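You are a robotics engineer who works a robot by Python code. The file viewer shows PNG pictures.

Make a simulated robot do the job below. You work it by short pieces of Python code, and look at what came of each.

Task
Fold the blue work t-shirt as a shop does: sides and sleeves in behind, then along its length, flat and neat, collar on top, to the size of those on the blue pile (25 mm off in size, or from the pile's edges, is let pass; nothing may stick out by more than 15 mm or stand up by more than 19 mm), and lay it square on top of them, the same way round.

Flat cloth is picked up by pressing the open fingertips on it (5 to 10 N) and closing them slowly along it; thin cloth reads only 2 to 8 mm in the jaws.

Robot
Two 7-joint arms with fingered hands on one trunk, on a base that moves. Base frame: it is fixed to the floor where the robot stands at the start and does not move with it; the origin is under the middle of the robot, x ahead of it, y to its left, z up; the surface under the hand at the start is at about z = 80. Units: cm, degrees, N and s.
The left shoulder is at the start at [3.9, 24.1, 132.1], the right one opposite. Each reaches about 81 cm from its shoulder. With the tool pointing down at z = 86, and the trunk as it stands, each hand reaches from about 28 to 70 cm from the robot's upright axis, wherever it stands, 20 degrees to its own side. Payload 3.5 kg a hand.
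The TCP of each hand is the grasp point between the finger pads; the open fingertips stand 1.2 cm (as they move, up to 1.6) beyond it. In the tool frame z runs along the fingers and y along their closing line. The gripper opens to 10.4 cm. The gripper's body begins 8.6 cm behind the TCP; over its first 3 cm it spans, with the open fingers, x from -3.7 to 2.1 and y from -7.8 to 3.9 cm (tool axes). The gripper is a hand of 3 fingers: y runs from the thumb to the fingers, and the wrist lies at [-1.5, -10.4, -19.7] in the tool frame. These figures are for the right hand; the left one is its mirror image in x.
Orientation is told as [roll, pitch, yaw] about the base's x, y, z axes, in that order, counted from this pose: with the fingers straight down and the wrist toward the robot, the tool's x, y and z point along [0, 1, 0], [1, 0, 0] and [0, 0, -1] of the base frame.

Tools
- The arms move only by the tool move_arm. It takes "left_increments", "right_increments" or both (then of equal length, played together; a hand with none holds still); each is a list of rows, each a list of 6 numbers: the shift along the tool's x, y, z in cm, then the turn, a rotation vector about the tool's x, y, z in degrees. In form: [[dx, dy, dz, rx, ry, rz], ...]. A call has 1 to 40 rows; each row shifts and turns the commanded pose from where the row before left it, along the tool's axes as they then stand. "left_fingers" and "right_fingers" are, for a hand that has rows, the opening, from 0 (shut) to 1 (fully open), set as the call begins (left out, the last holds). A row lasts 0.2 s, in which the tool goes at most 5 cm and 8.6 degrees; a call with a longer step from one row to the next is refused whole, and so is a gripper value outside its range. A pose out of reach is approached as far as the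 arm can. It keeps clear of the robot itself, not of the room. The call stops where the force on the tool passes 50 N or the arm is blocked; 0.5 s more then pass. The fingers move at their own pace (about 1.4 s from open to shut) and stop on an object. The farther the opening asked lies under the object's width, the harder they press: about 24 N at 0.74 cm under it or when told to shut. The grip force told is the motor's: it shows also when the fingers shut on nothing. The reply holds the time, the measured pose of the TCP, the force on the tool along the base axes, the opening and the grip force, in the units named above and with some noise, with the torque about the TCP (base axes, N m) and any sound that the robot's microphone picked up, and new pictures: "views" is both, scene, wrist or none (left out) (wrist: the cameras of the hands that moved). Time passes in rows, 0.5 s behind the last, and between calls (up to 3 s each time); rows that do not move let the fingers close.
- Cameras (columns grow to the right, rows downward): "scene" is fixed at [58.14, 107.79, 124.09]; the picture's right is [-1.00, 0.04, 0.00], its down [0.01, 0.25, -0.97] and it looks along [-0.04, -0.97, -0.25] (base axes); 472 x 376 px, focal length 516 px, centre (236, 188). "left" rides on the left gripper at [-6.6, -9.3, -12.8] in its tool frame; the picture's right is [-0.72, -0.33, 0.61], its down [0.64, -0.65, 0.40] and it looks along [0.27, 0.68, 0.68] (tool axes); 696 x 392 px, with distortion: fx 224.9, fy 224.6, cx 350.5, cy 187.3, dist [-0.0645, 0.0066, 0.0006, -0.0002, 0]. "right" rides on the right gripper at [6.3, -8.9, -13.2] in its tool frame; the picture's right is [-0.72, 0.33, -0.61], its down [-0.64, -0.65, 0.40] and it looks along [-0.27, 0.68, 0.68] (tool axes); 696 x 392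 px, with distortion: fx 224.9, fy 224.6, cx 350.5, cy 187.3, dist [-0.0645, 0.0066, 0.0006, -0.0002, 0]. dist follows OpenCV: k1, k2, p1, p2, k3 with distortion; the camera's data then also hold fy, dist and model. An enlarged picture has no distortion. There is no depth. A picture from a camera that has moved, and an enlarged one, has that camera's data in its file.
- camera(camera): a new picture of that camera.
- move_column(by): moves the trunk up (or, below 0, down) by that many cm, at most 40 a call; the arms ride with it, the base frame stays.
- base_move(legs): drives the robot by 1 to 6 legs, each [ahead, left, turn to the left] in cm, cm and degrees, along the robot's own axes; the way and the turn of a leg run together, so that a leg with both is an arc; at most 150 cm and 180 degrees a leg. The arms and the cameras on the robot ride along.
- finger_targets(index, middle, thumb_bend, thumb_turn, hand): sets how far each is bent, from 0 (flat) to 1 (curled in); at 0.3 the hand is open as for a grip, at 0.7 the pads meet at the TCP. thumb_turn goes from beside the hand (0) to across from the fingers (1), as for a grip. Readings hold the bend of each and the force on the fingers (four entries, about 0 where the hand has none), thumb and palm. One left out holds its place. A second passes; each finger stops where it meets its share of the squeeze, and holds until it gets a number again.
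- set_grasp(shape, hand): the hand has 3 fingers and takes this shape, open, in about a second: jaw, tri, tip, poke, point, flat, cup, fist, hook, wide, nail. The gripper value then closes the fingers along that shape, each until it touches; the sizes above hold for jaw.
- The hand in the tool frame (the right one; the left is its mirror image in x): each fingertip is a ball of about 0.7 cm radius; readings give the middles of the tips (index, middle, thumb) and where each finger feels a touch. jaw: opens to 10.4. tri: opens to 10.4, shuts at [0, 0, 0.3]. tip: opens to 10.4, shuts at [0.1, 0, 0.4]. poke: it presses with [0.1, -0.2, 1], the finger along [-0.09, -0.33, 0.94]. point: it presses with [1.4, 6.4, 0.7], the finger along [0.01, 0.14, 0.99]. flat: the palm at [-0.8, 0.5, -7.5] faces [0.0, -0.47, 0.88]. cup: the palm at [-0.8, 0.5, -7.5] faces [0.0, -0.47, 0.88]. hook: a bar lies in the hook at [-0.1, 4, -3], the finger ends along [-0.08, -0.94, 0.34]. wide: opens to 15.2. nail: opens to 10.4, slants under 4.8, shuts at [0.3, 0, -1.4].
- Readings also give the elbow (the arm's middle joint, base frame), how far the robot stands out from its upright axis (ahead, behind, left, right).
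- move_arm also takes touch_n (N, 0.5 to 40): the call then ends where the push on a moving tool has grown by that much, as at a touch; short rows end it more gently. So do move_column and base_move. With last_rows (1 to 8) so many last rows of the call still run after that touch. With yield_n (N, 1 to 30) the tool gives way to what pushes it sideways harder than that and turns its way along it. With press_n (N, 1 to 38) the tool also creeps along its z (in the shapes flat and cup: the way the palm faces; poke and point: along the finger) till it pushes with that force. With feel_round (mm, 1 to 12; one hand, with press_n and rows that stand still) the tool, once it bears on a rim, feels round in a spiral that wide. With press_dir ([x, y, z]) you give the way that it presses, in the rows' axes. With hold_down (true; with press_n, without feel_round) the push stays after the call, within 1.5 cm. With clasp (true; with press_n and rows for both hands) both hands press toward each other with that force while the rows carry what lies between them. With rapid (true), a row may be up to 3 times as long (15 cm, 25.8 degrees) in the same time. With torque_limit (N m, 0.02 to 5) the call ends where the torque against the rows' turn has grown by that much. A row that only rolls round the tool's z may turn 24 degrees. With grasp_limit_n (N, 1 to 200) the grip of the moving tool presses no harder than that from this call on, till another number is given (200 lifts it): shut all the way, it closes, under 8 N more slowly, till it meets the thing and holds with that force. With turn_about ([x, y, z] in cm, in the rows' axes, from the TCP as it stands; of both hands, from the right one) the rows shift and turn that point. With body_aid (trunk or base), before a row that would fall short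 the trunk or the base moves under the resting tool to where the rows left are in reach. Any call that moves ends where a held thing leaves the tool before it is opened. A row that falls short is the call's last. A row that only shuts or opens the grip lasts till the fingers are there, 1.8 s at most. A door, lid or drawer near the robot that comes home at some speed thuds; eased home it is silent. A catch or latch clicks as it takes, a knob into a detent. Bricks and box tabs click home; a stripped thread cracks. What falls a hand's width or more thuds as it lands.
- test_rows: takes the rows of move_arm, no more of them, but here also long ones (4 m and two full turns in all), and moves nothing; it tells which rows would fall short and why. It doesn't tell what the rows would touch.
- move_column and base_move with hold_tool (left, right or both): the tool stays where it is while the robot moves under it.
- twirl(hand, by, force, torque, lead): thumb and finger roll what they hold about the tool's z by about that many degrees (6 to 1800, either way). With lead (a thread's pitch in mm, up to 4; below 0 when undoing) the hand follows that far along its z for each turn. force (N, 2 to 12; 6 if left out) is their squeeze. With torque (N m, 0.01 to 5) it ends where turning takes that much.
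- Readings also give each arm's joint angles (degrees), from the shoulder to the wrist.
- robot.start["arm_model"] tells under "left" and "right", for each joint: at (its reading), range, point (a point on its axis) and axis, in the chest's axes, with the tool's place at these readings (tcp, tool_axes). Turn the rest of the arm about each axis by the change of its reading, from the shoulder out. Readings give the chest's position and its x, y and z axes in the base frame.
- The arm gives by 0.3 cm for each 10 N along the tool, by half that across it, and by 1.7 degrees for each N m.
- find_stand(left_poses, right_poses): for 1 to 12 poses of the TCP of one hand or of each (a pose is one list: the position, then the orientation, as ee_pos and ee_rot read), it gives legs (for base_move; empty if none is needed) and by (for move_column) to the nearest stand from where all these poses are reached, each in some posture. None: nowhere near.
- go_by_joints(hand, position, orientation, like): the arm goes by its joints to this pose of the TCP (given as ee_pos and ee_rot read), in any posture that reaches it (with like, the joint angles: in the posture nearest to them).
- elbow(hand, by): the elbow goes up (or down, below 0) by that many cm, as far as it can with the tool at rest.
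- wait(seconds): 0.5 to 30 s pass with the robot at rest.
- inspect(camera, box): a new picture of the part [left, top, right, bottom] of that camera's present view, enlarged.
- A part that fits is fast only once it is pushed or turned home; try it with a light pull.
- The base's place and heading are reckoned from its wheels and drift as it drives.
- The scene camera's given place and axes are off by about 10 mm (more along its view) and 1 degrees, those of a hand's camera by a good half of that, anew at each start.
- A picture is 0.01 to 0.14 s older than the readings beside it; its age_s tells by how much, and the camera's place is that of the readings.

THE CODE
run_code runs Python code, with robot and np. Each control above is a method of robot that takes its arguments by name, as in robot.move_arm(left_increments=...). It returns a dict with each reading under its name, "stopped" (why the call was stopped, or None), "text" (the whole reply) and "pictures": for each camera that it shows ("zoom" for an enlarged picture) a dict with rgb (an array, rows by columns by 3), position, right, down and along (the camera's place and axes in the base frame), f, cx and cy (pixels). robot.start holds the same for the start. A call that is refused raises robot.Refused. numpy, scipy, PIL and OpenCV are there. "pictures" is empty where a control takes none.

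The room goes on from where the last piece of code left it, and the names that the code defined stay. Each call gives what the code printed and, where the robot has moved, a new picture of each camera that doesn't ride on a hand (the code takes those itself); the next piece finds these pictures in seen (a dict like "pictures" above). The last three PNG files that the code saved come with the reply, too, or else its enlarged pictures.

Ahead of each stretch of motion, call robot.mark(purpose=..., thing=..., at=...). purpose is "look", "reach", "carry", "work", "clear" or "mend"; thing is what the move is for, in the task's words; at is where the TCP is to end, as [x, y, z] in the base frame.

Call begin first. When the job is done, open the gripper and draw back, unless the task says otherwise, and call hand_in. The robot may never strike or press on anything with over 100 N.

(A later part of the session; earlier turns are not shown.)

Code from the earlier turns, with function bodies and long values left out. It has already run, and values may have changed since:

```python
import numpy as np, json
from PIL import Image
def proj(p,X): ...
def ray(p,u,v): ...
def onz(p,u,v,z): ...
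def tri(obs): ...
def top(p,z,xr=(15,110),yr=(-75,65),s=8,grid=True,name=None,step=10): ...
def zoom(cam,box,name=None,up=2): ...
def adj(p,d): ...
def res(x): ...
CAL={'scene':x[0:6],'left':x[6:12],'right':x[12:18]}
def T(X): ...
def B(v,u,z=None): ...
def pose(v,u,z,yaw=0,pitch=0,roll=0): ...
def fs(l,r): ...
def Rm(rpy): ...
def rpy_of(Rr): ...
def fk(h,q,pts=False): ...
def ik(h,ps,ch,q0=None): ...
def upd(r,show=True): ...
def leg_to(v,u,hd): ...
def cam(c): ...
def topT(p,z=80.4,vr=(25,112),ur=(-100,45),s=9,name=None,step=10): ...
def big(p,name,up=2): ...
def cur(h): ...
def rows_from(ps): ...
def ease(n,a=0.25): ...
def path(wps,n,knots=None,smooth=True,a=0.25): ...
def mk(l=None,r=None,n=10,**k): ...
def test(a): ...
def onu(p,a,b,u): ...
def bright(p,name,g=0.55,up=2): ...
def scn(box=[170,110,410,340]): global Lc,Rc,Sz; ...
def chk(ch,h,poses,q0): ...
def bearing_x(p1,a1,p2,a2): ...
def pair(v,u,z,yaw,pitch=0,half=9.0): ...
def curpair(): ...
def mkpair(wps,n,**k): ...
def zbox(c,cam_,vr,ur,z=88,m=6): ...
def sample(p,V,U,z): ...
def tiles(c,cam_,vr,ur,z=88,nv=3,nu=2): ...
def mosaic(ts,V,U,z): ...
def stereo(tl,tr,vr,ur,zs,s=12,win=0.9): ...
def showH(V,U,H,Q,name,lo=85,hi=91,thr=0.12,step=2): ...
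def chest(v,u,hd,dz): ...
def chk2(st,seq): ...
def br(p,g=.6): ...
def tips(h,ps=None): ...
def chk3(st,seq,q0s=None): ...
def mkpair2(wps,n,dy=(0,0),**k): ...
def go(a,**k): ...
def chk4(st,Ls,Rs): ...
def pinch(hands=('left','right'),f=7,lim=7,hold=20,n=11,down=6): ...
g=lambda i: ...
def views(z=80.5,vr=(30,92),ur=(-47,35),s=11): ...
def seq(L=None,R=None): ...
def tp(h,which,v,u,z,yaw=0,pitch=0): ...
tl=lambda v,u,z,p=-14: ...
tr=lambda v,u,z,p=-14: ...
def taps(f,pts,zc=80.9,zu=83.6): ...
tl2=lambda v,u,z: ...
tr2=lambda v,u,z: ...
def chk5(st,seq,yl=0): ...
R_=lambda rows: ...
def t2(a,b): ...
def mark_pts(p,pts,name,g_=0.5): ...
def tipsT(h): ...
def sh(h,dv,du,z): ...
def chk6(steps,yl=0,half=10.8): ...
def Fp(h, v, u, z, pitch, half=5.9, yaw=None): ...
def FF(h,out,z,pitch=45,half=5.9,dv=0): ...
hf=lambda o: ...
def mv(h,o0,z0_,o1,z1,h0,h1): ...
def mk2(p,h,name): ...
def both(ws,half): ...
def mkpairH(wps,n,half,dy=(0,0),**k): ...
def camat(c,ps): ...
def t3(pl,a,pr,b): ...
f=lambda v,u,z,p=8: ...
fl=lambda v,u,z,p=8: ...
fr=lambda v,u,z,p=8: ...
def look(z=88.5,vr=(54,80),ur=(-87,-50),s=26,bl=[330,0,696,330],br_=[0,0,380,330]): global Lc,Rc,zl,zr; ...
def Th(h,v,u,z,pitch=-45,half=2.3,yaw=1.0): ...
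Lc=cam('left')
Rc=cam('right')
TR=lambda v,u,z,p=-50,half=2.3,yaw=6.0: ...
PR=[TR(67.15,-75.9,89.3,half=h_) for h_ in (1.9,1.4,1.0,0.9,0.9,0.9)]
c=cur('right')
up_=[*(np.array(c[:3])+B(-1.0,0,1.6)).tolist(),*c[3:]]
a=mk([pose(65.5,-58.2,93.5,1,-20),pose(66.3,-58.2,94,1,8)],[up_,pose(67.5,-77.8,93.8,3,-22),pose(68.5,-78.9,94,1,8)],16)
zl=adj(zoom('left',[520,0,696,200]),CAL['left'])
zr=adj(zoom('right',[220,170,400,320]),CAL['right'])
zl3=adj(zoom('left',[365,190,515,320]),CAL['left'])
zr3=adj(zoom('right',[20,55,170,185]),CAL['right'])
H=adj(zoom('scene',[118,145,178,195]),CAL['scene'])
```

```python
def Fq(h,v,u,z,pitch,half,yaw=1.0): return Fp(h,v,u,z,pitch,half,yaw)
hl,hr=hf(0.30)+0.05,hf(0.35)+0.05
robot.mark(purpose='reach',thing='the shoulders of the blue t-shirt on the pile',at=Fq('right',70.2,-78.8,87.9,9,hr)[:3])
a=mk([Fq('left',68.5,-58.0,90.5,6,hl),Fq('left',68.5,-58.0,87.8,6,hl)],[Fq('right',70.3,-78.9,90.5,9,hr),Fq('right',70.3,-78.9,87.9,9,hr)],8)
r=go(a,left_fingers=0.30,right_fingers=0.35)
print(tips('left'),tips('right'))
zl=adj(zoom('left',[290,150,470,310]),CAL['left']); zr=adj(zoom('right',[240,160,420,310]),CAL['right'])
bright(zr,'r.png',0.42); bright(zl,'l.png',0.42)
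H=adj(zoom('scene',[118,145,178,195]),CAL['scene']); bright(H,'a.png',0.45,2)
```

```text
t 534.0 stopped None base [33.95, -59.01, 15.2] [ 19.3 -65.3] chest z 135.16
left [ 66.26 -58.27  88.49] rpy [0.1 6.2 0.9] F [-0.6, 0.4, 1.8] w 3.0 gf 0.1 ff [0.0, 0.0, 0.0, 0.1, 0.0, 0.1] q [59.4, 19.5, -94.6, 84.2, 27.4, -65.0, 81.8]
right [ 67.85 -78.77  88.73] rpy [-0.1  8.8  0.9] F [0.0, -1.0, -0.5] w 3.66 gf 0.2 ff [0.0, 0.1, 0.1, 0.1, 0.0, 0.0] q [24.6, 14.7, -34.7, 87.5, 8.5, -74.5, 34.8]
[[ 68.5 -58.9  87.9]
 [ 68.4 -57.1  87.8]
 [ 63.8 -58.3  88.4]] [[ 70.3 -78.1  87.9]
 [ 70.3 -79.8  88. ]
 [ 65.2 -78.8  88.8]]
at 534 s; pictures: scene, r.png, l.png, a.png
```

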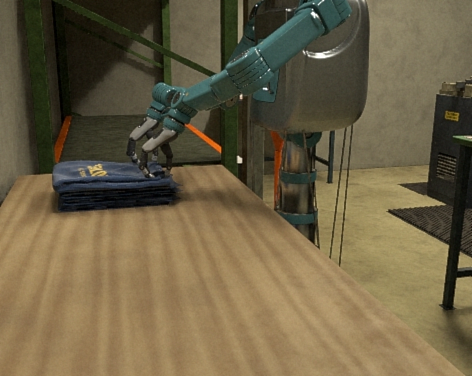

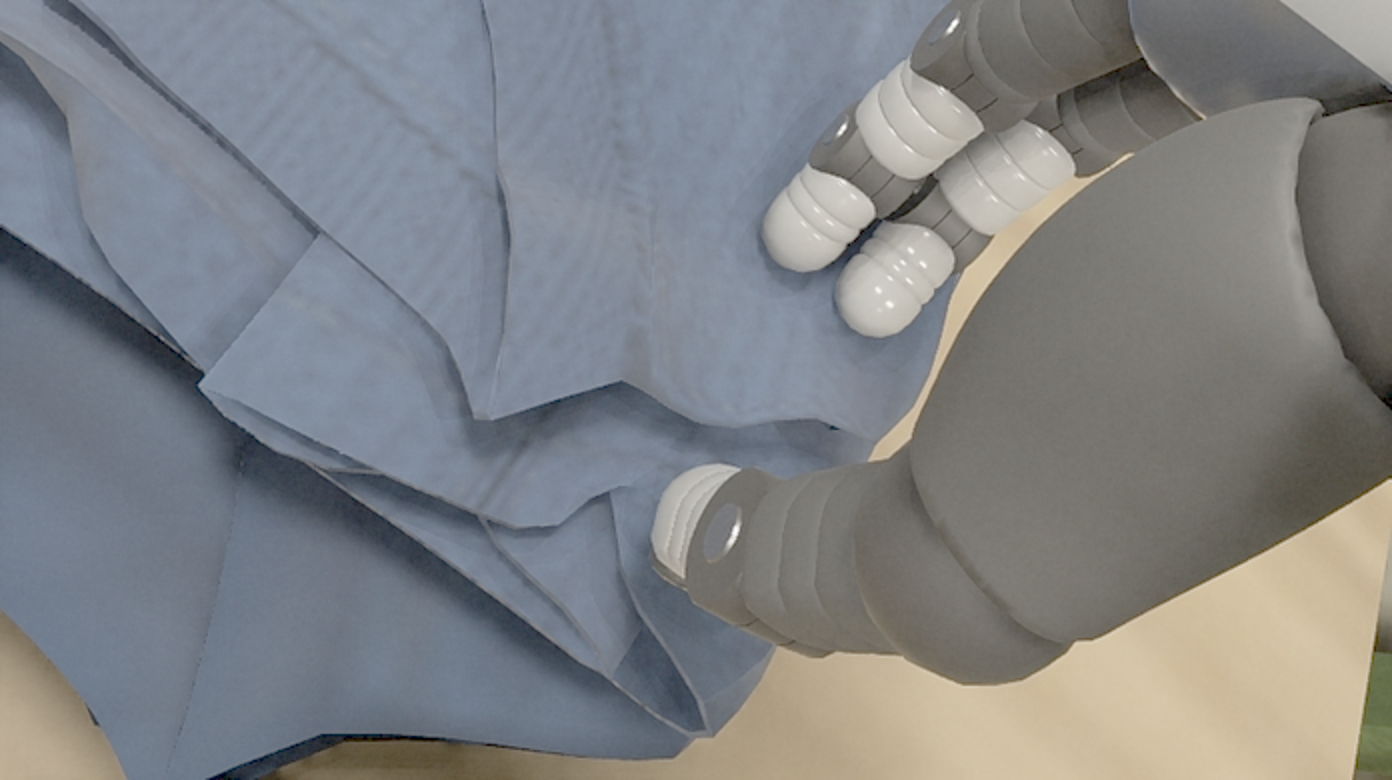

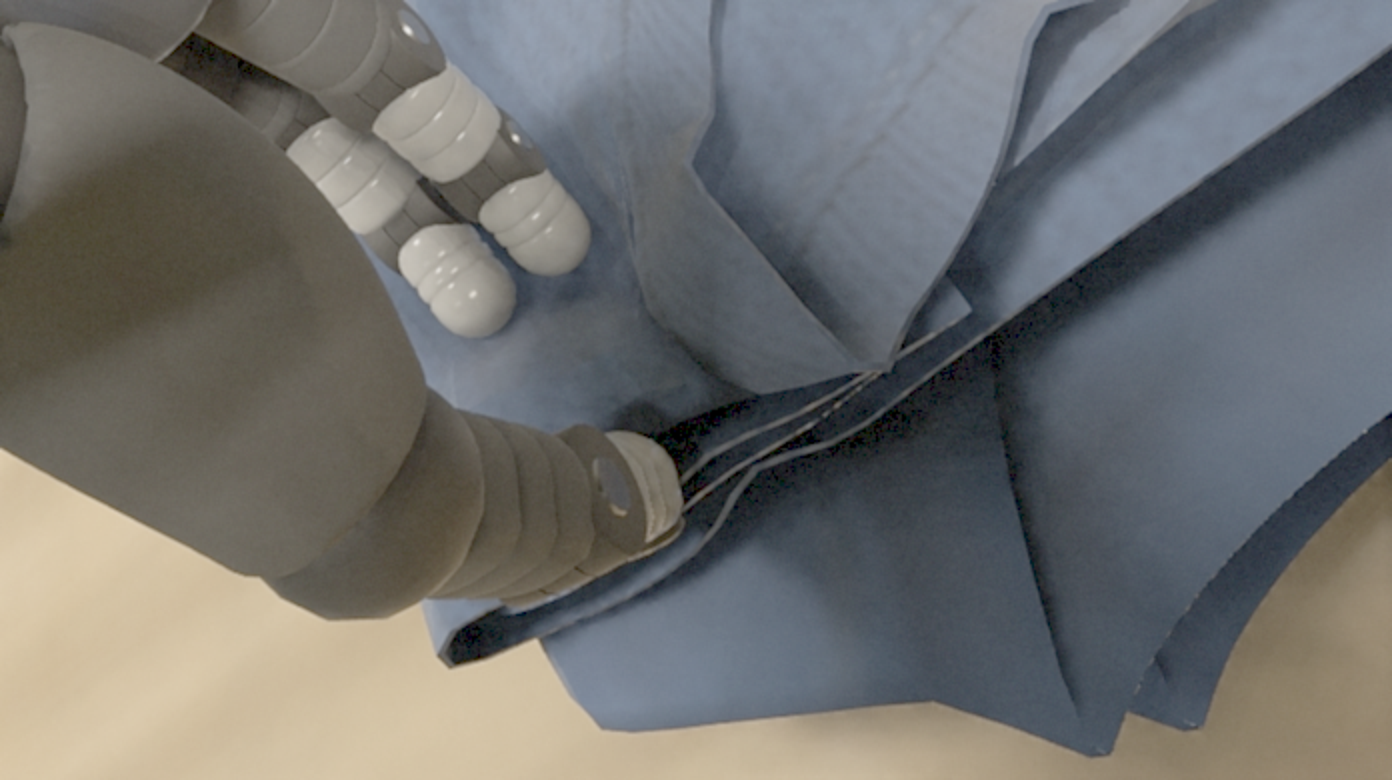

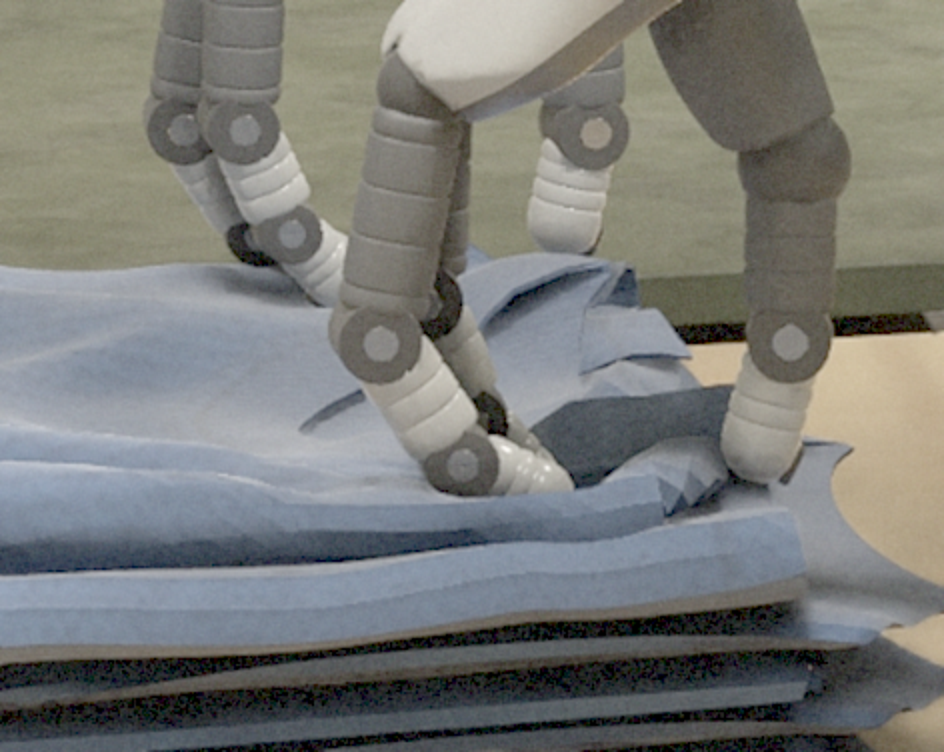

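```python
r=go(seq(None,[Fq('right',70.3,-78.9,87.65,9,hr)]))
PL=[Fq('left',68.5,-58.0,z,6,h_) for z,h_ in [(87.75,1.6),(87.85,1.1),(88.0,0.95),(88.0,0.95),(88.0,0.95)]]
PR=[Fq('right',70.3,-78.9,z,9,h_) for z,h_ in [(87.65,1.85),(87.7,1.2),(87.9,0.95),(87.9,0.95),(87.9,0.95)]]
r=go(seq(PL,PR),left_fingers=0,right_fingers=0,grasp_limit_n=9)
r=go(seq([sh('left',0,0,z) for z in (89.0,89.8)],[sh('right',0,0,z) for z in (89.0,89.8)]))
print(tips('left'),tips('right'))
zl=adj(zoom('left',[290,150,470,310]),CAL['left']); zr=adj(zoom('right',[240,160,420,310]),CAL['right'])
bright(zr,'r.png',0.42); bright(zl,'l.png',0.42)
H=adj(zoom('scene',[118,145,178,195]),CAL['scene']); bright(H,'a.png',0.45,2)
```

```text
t 534.5 stopped None base [33.95, -59.01, 15.2] [ 19.3 -65.3] chest z 135.16
left [ 66.25 -58.29  88.49] rpy [0.1 6.1 0.9] F [-0.5, 0.1, 2.0] w 2.96 gf 0.0 ff [0.0, 0.0, 0.0, 0.1, 0.1, 0.0] q [59.4, 19.5, -94.6, 84.2, 27.3, -65.0, 81.8]
right [ 67.88 -78.69  88.44] rpy [-0.2  8.8  0.8] F [-0.7, -1.4, 0.4] w 3.66 gf 0.1 ff [0.1, 0.0, 0.1, 0.1, 0.1, 0.0] q [24.6, 14.5, -34.9, 86.8, 8.2, -74.0, 34.9]
t 536.1 stopped None base [33.95, -59.01, 15.2] [ 19.3 -65.3] chest z 135.16
left [ 67.62 -58.31  88.45] rpy [0.1 6.1 0.8] F [-0.3, 0.3, 1.4] w 0.0 gf 9.6 ff [0.0, 0.2, 0.0, 0.1, 0.0, 0.1] q [59.8, 18.3, -93.9, 80.5, 28.7, -63.2, 79.7]
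right [ 69.37 -78.63  88.39] rpy [0.  9.3 0.9] F [-0.5, -0.1, -0.2] w 0.11 gf 0.0 ff [0.0, 0.0, 0.1, 0.0, 0.0, 0.0] q [27.2, 13.2, -34.5, 82.4, 9.3, -72.8, 33.5]
t 537.4 stopped None base [33.95, -59.01, 15.2] [ 19.3 -65.3] chest z 135.08
left [ 67.6  -58.28  89.78] rpy [0.1 6.2 0.9] F [0.2, -0.2, 0.9] w 0.0 gf 9.1 ff [0.1, 0.0, 0.1, 0.1, 0.0, 0.1] q [61.7, 19.2, -94.4, 83.2, 30.1, -64.9, 80.3]
right [ 69.34 -78.64  89.75] rpy [0.  9.3 0.9] F [0.5, -0.1, -0.4] w 0.0 gf 8.7 ff [0.0, 0.0, 0.0, 0.0, 0.0, 0.0] q [27.5, 13.7, -34.2, 85.1, 9.8, -75.6, 33.5]
[[ 67.7 -58.9  89.3]
 [ 67.8 -57.3  89.4]
 [ 66.6 -58.3  89.5]] [[ 69.3 -78.   89.5]
 [ 69.5 -79.7  89.2]
 [ 68.6 -78.7  89.5]]
at 538 s; pictures: scene, r.png, l.png, a.png
```

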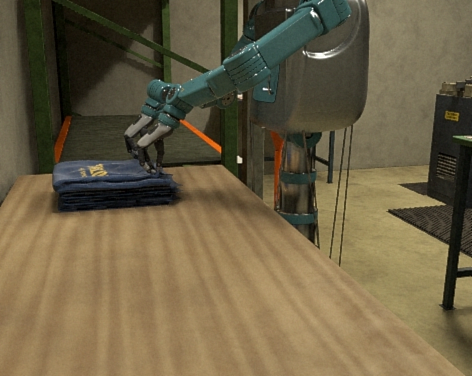

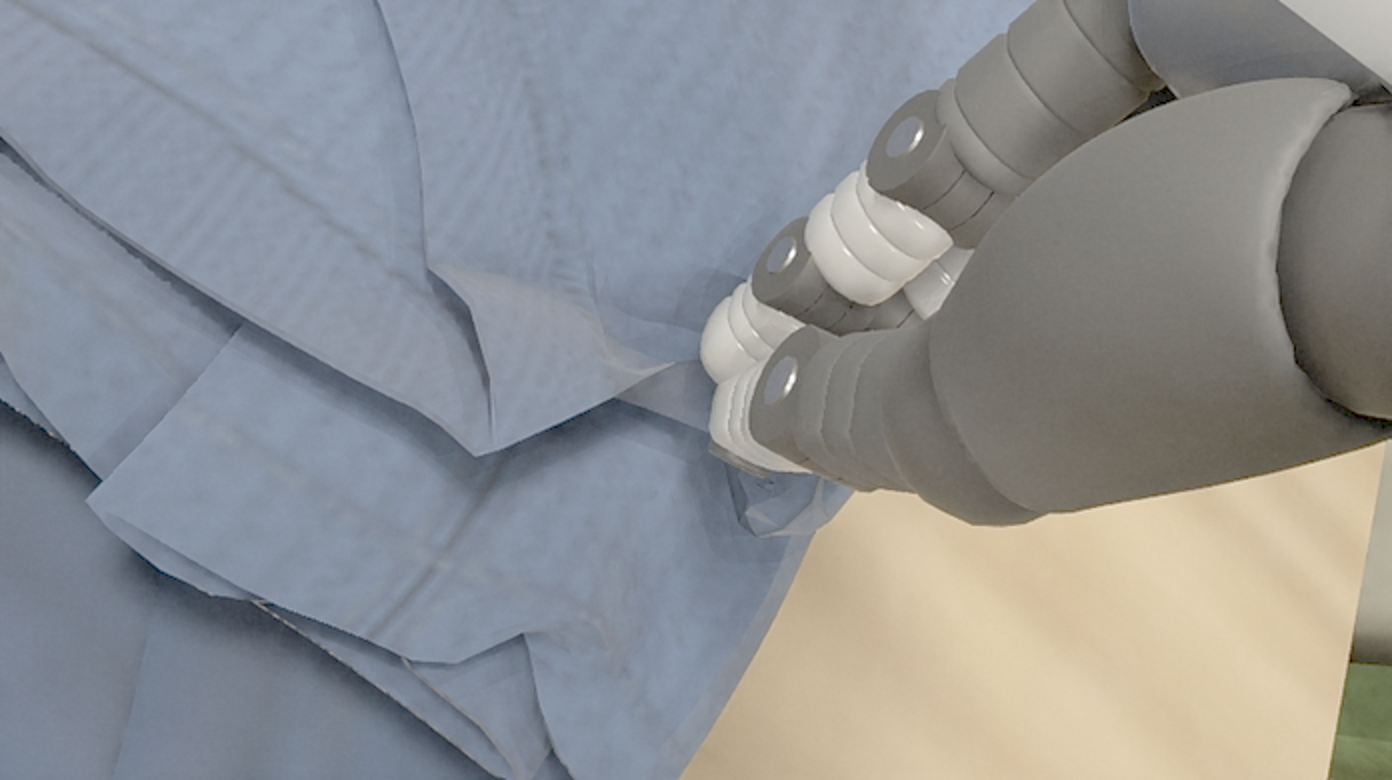

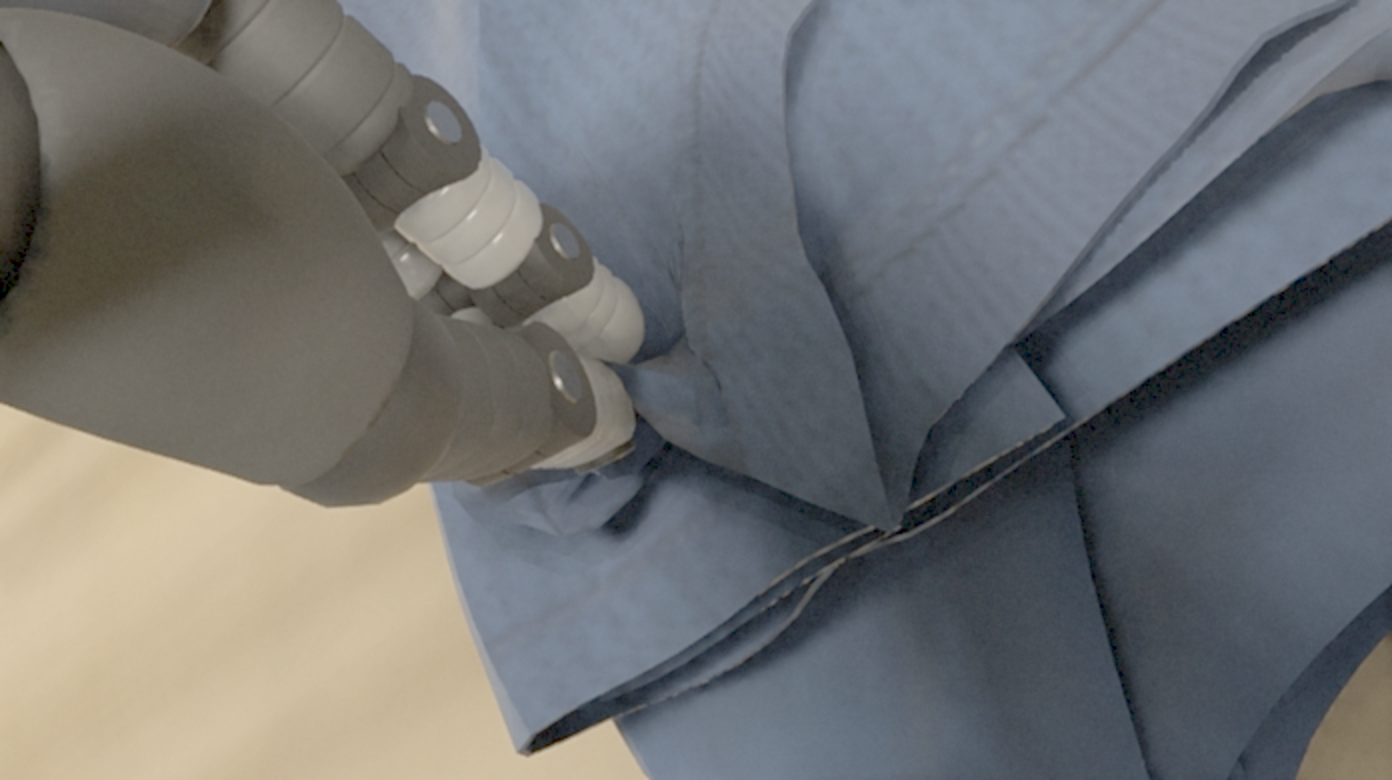

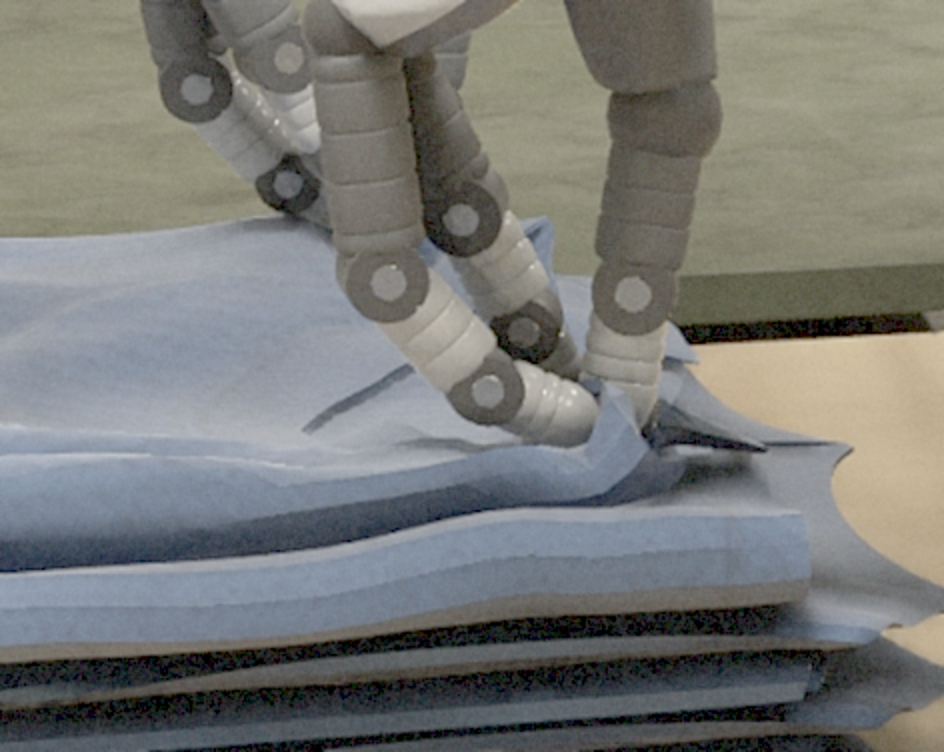

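```python
robot.mark(purpose='work',thing='draw the collar half of the blue t-shirt over its hem',at=sh('right',-2.0,0,91)[:3])
r=go(seq([sh('left',dv,0,z) for dv,z in [(0,90.3),(-0.2,90.8),(-0.5,91.0),(-0.7,91.0)]],[sh('right',dv,0,z) for dv,z in [(-0.1,90.3),(-0.7,90.8),(-1.5,91.0),(-2.0,91.0)]]))
print(tips('left'),tips('right'))
zl=adj(zoom('left',[290,150,470,310]),CAL['left']); zr=adj(zoom('right',[240,160,420,310]),CAL['right'])
bright(zr,'r.png',0.42); bright(zl,'l.png',0.42)
Sz=adj(zoom('scene',[48,125,198,225]),CAL['scene']); bright(Sz,'s.png',0.45,2)
```

```text
t 538.7 stopped None base [33.95, -59.01, 15.2] [ 19.3 -65.3] chest z 135.08
left [ 66.95 -58.28  90.99] rpy [0.1 6.1 0.9] F [0.2, 0.3, 0.7] w 0.0 gf 8.7 ff [0.1, 0.0, 0.0, 0.1, 0.1, 0.1] q [62.3, 20.5, -93.8, 86.9, 30.2, -67.3, 80.9]
right [ 67.36 -78.64  91.07] rpy [0.  9.2 0.8] F [0.8, 0.2, -0.7] w 0.0 gf 8.8 ff [0.0, 0.0, 0.0, 0.0, 0.1, 0.0] q [24.8, 15.2, -33.9, 92.4, 9.3, -79.7, 34.7]
[[ 67.  -58.9  90.5]
 [ 67.2 -57.3  90.6]
 [ 66.  -58.3  90.7]] [[ 67.3 -78.   90.8]
 [ 67.6 -79.7  90.5]
 [ 66.6 -78.7  90.8]]
at 539 s; pictures: scene, r.png, l.png, s.png
```

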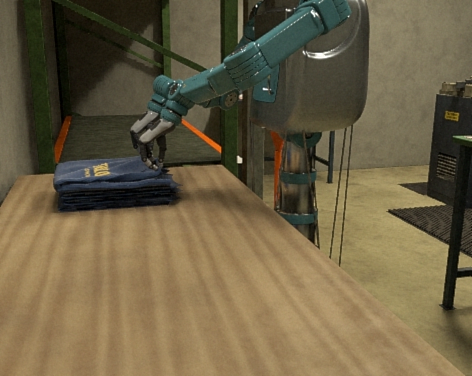

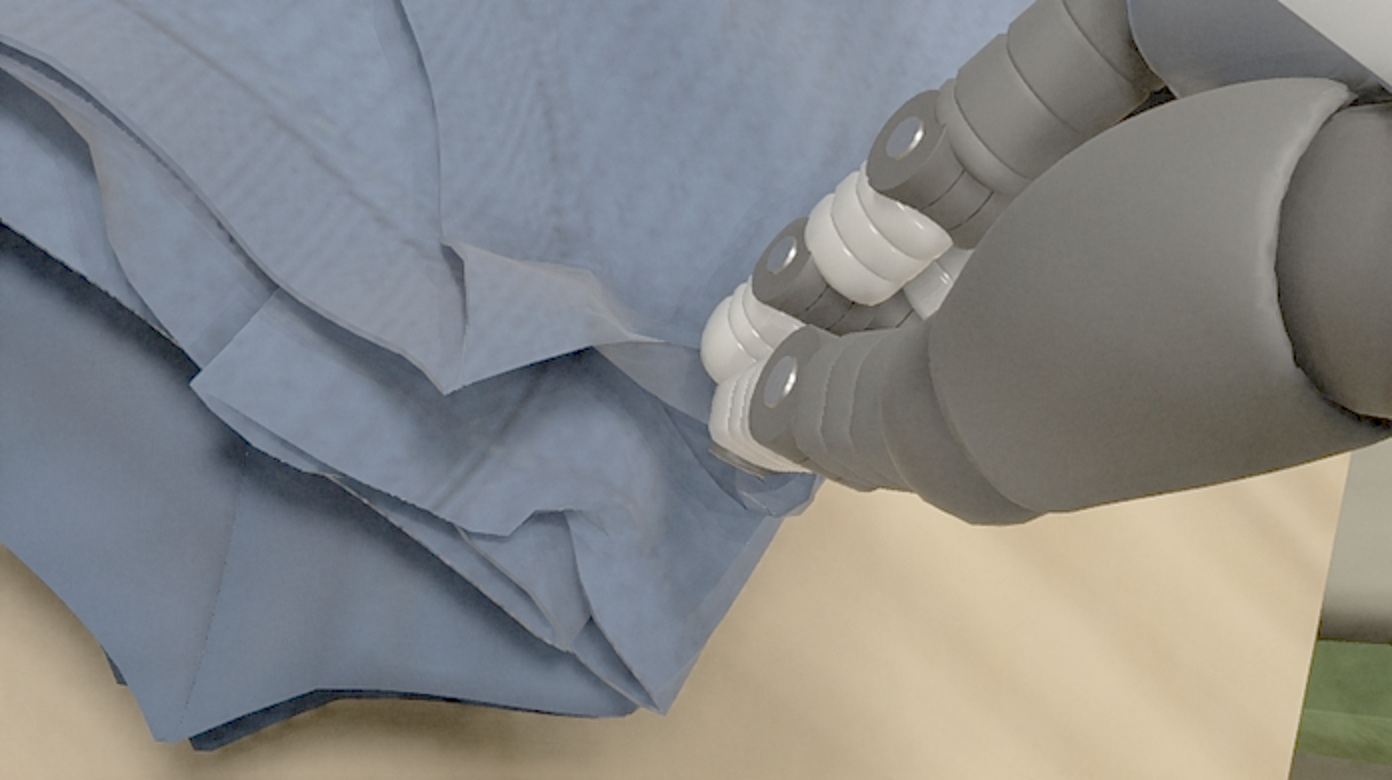

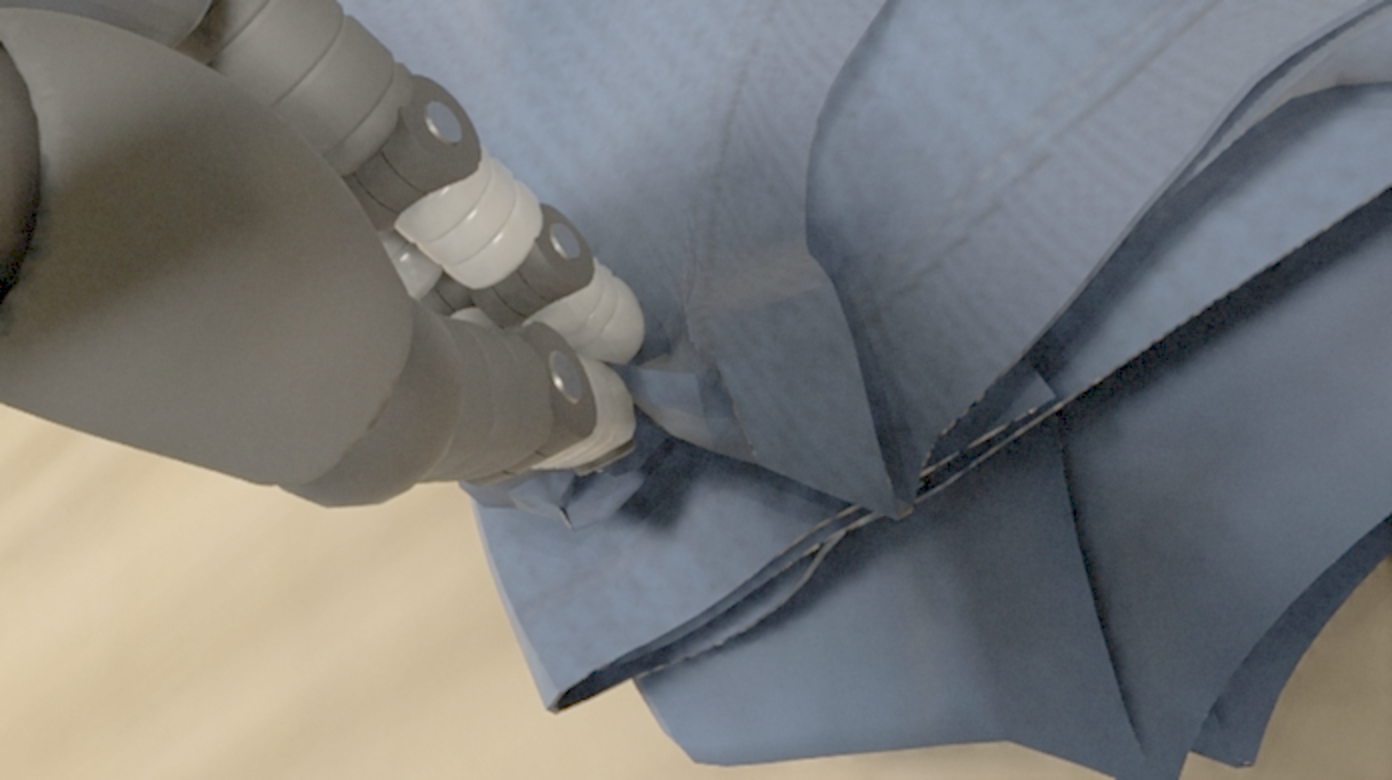

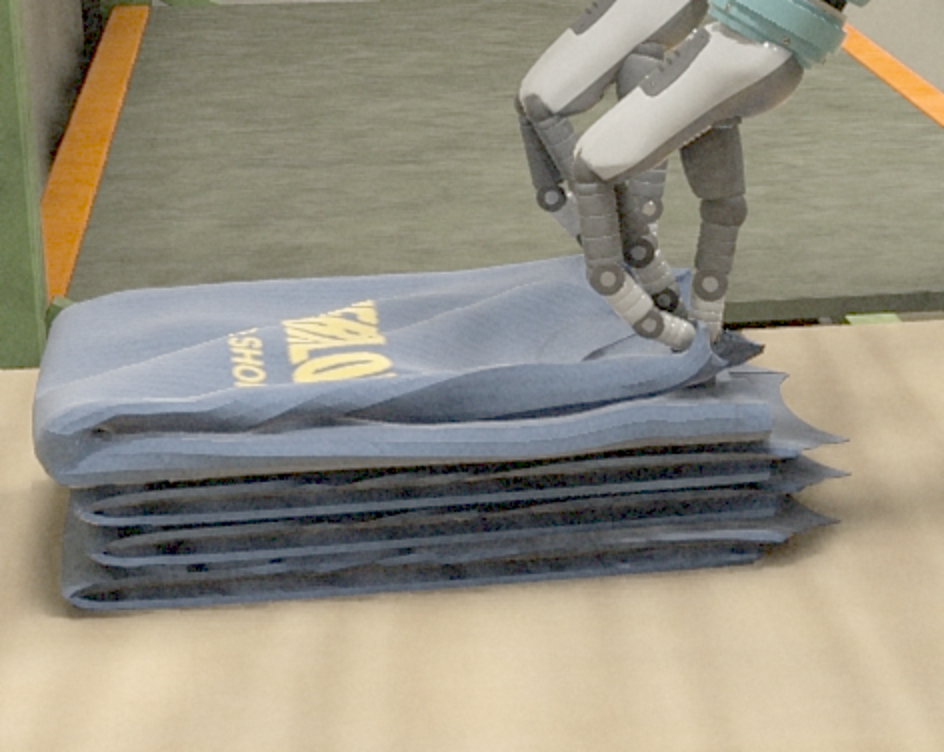

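```python
Lt=pose(63.8,-57.5,88.9,1,-5); Rt=pose(64.0,-79.0,88.9,1,-5)
robot.mark(purpose='work',thing='draw the collar half of the blue t-shirt over its hem',at=Rt[:3])
a=mk([pose(65.0,-57.7,91.0,1,0),pose(64.0,-57.5,90.4,1,-4),Lt],[pose(65.2,-78.9,91.0,1,2),pose(64.2,-79.0,90.4,1,-4),Rt],10)
r=go(a)
look(88.3)
Sz=adj(zoom('scene',[48,125,198,225]),CAL['scene']); bright(Sz,'s.png',0.45,2)
bright(Rc,'r.png',0.5)
```

```text
t 541.5 stopped None base [33.95, -59.01, 15.2] [ 19.3 -65.3] chest z 135.17
left [ 63.75 -57.54  88.89] rpy [-0.2 -5.1  1.2] F [0.3, 0.4, 1.2] w 0.0 gf 9.3 ff [0.0, 0.1, 0.0, 0.0, 0.1, 0.0] q [55.8, 24.2, -98.8, 96.4, 8.1, -70.7, 95.3]
right [ 64.01 -79.01  88.86] rpy [-0.1 -4.8  1.2] F [0.8, -1.9, 0.9] w 0.0 gf 9.4 ff [0.0, 0.0, 0.0, 0.0, 0.0, 0.0] q [10.7, 20.3, -36.8, 103.1, -6.5, -65.3, 44.0]
at 542 s; pictures: scene, a.png, s.png, r.png
```

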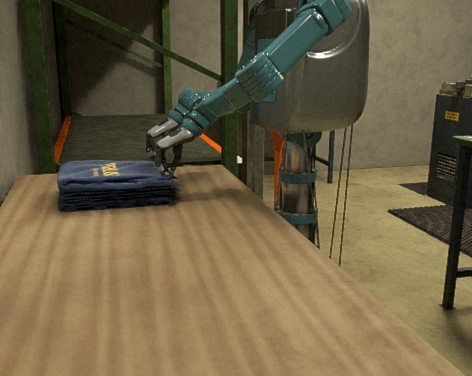

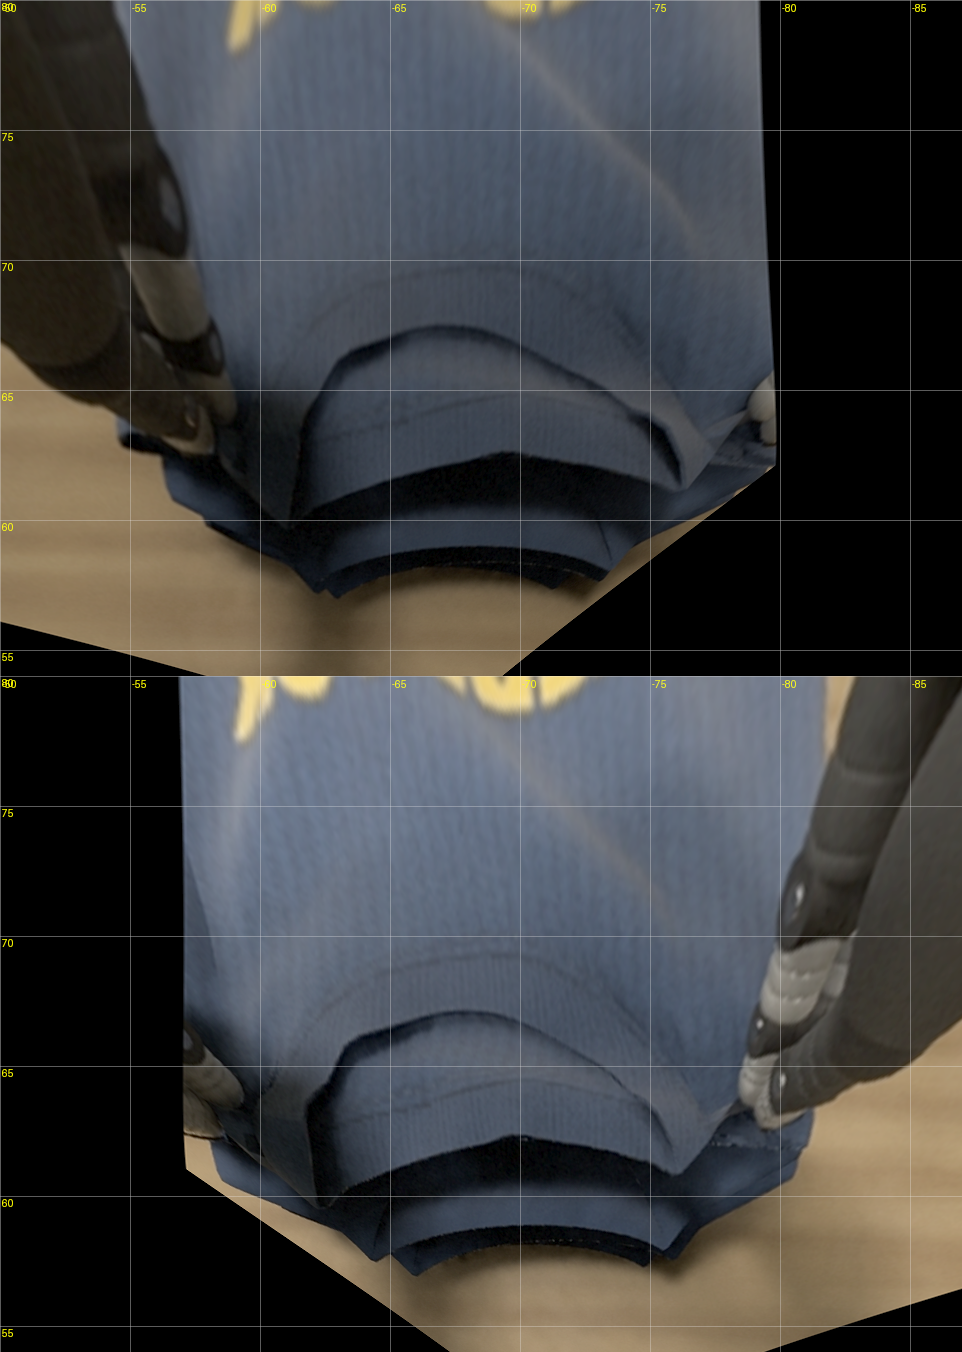

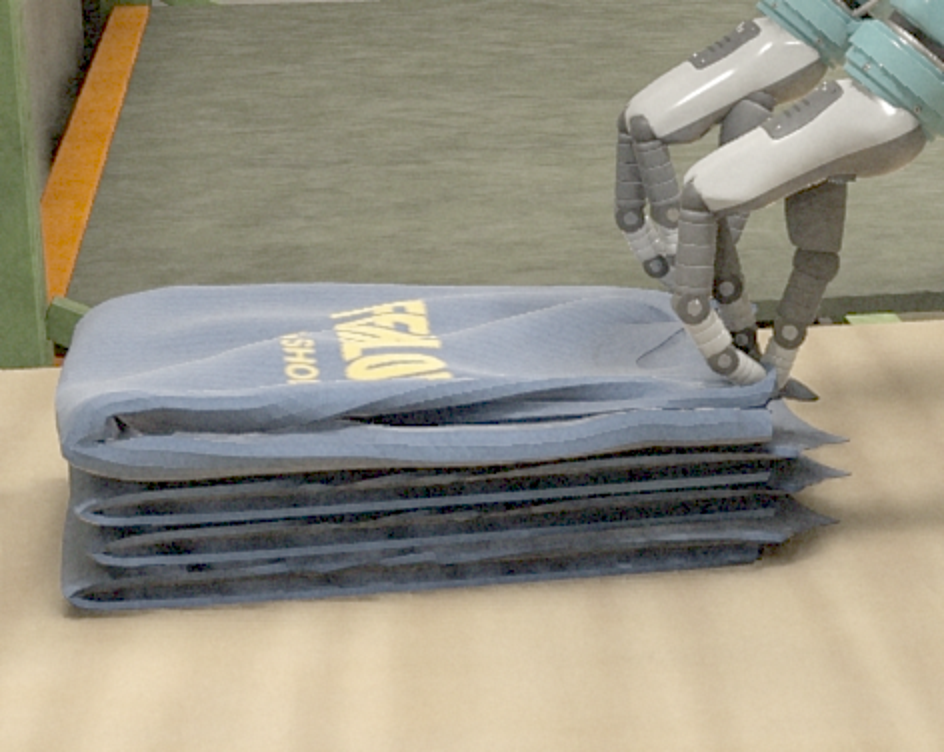

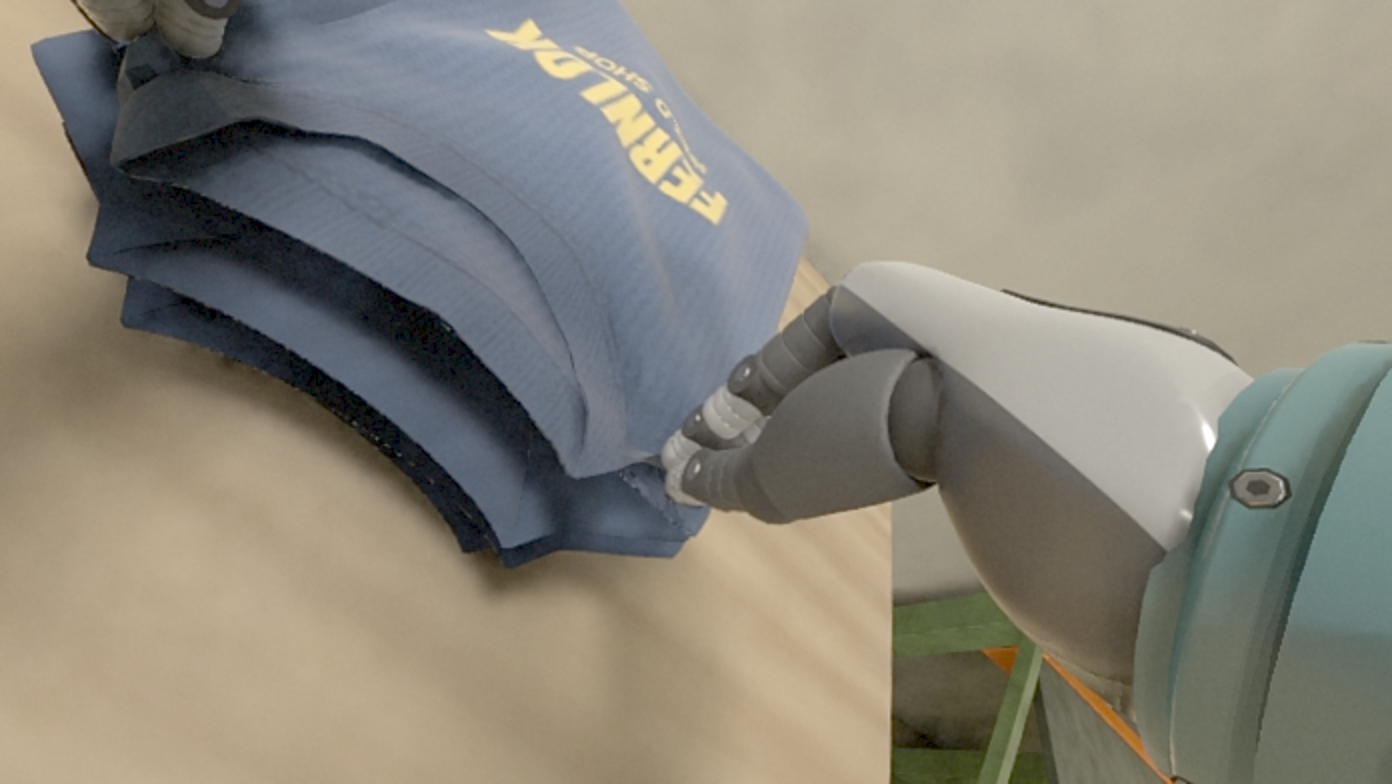

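```python
a=mk([pose(63.4,-57.3,89.3,1,-5),pose(63.2,-57.2,88.7,1,-5)],[pose(63.2,-79.1,89.4,1,-5),pose(62.7,-79.2,88.7,1,-5)],5)
r=go(a)
robot.mark(purpose='clear',thing='the blue t-shirt on the blue pile',at=pose(66,-80,101)[:3])
r=go(seq([sh('left',0,0,89.0),sh('left',0,0,89.4)],[sh('right',0,0,89.0),sh('right',0,0,89.4)]),left_fingers=0.3,right_fingers=0.3)
a=mk([sh('left',0,0,92),pose(68,-56.5,102,1,6)],[sh('right',0,0,92),pose(68,-80,102,1,6)],10)
r=go(a)
def full(z=88.3,s=17,vr=(54,100),ur=(-88,-48)):
    global Lc,Rc
    Lc=cam('left');Rc=cam('right')
    w=(ur[1]-ur[0])*s; W=Image.new('RGB',(2*w,(vr[1]-vr[0])*s))
    W.paste(g(topT(Lc,z,vr,ur,s,None,5)),(0,0)); W.paste(g(topT(Rc,z,vr,ur,s,None,5)),(w,0)); W.save('a.png')
full()
Sz=adj(zoom('scene',[48,125,198,225]),CAL['scene']); bright(Sz,'s.png',0.45,2)
zr=adj(zoom('right',[20,20,400,340]),CAL['right']); bright(zr,'r.png',0.45)
```

```text
t 543.9 stopped None base [33.95, -59.01, 15.2] [ 19.3 -65.3] chest z 135.17
left [ 63.23 -57.19  88.7 ] rpy [-0.2 -5.1  1.2] F [-0.2, 0.3, 1.2] w 0.0 gf 9.4 ff [0.1, 0.0, 0.0, 0.1, 0.0, 0.0] q [55.2, 25.0, -98.9, 97.5, 7.3, -71.0, 95.6]
right [ 62.76 -79.2   88.69] rpy [ 0.5 -5.   0.7] F [0.6, -1.6, 0.2] w 0.0 gf 8.9 ff [0.1, 0.0, 0.0, 0.0, 0.0, 0.1] q [8.2, 21.0, -36.5, 105.4, -7.7, -65.1, 45.1]
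t 544.8 stopped None base [33.95, -59.01, 15.2] [ 19.3 -65.3] chest z 135.17
left [ 63.2  -57.19  89.37] rpy [-0.2 -5.1  1.2] F [-0.1, 0.3, 0.2] w 2.92 gf 0.1 ff [0.0, 0.1, 0.1, 0.1, 0.0, 0.0] q [55.6, 25.4, -98.5, 98.7, 7.8, -71.9, 95.1]
right [ 62.73 -79.2   89.4 ] rpy [ 0.4 -5.   0.7] F [0.2, -2.1, -0.7] w 2.96 gf 0.1 ff [0.0, 0.0, 0.0, 0.1, 0.1, 0.0] q [8.4, 21.1, -36.3, 106.7, -7.2, -66.5, 44.7]
t 547.3 stopped None base [33.95, -59.01, 15.2] [ 19.3 -65.3] chest z 135.14
left [ 68.05 -56.53 102.08] rpy [0.2 5.9 0.8] F [-0.3, 0.4, 1.0] w 3.11 gf 0.1 ff [0.0, 0.0, 0.0, 0.1, 0.0, 0.1] q [72.2, 26.6, -87.6, 99.4, 40.9, -78.0, 76.3]
right [ 67.91 -79.91 102.06] rpy [0.  5.8 1. ] F [-0.5, -0.5, -0.6] w 3.15 gf 0.0 ff [0.0, 0.1, 0.0, 0.1, 0.0, 0.0] q [30.4, 17.4, -29.8, 107.3, 13.2, -95.7, 33.4]
at 547 s; pictures: scene, a.png, s.png, r.png
```

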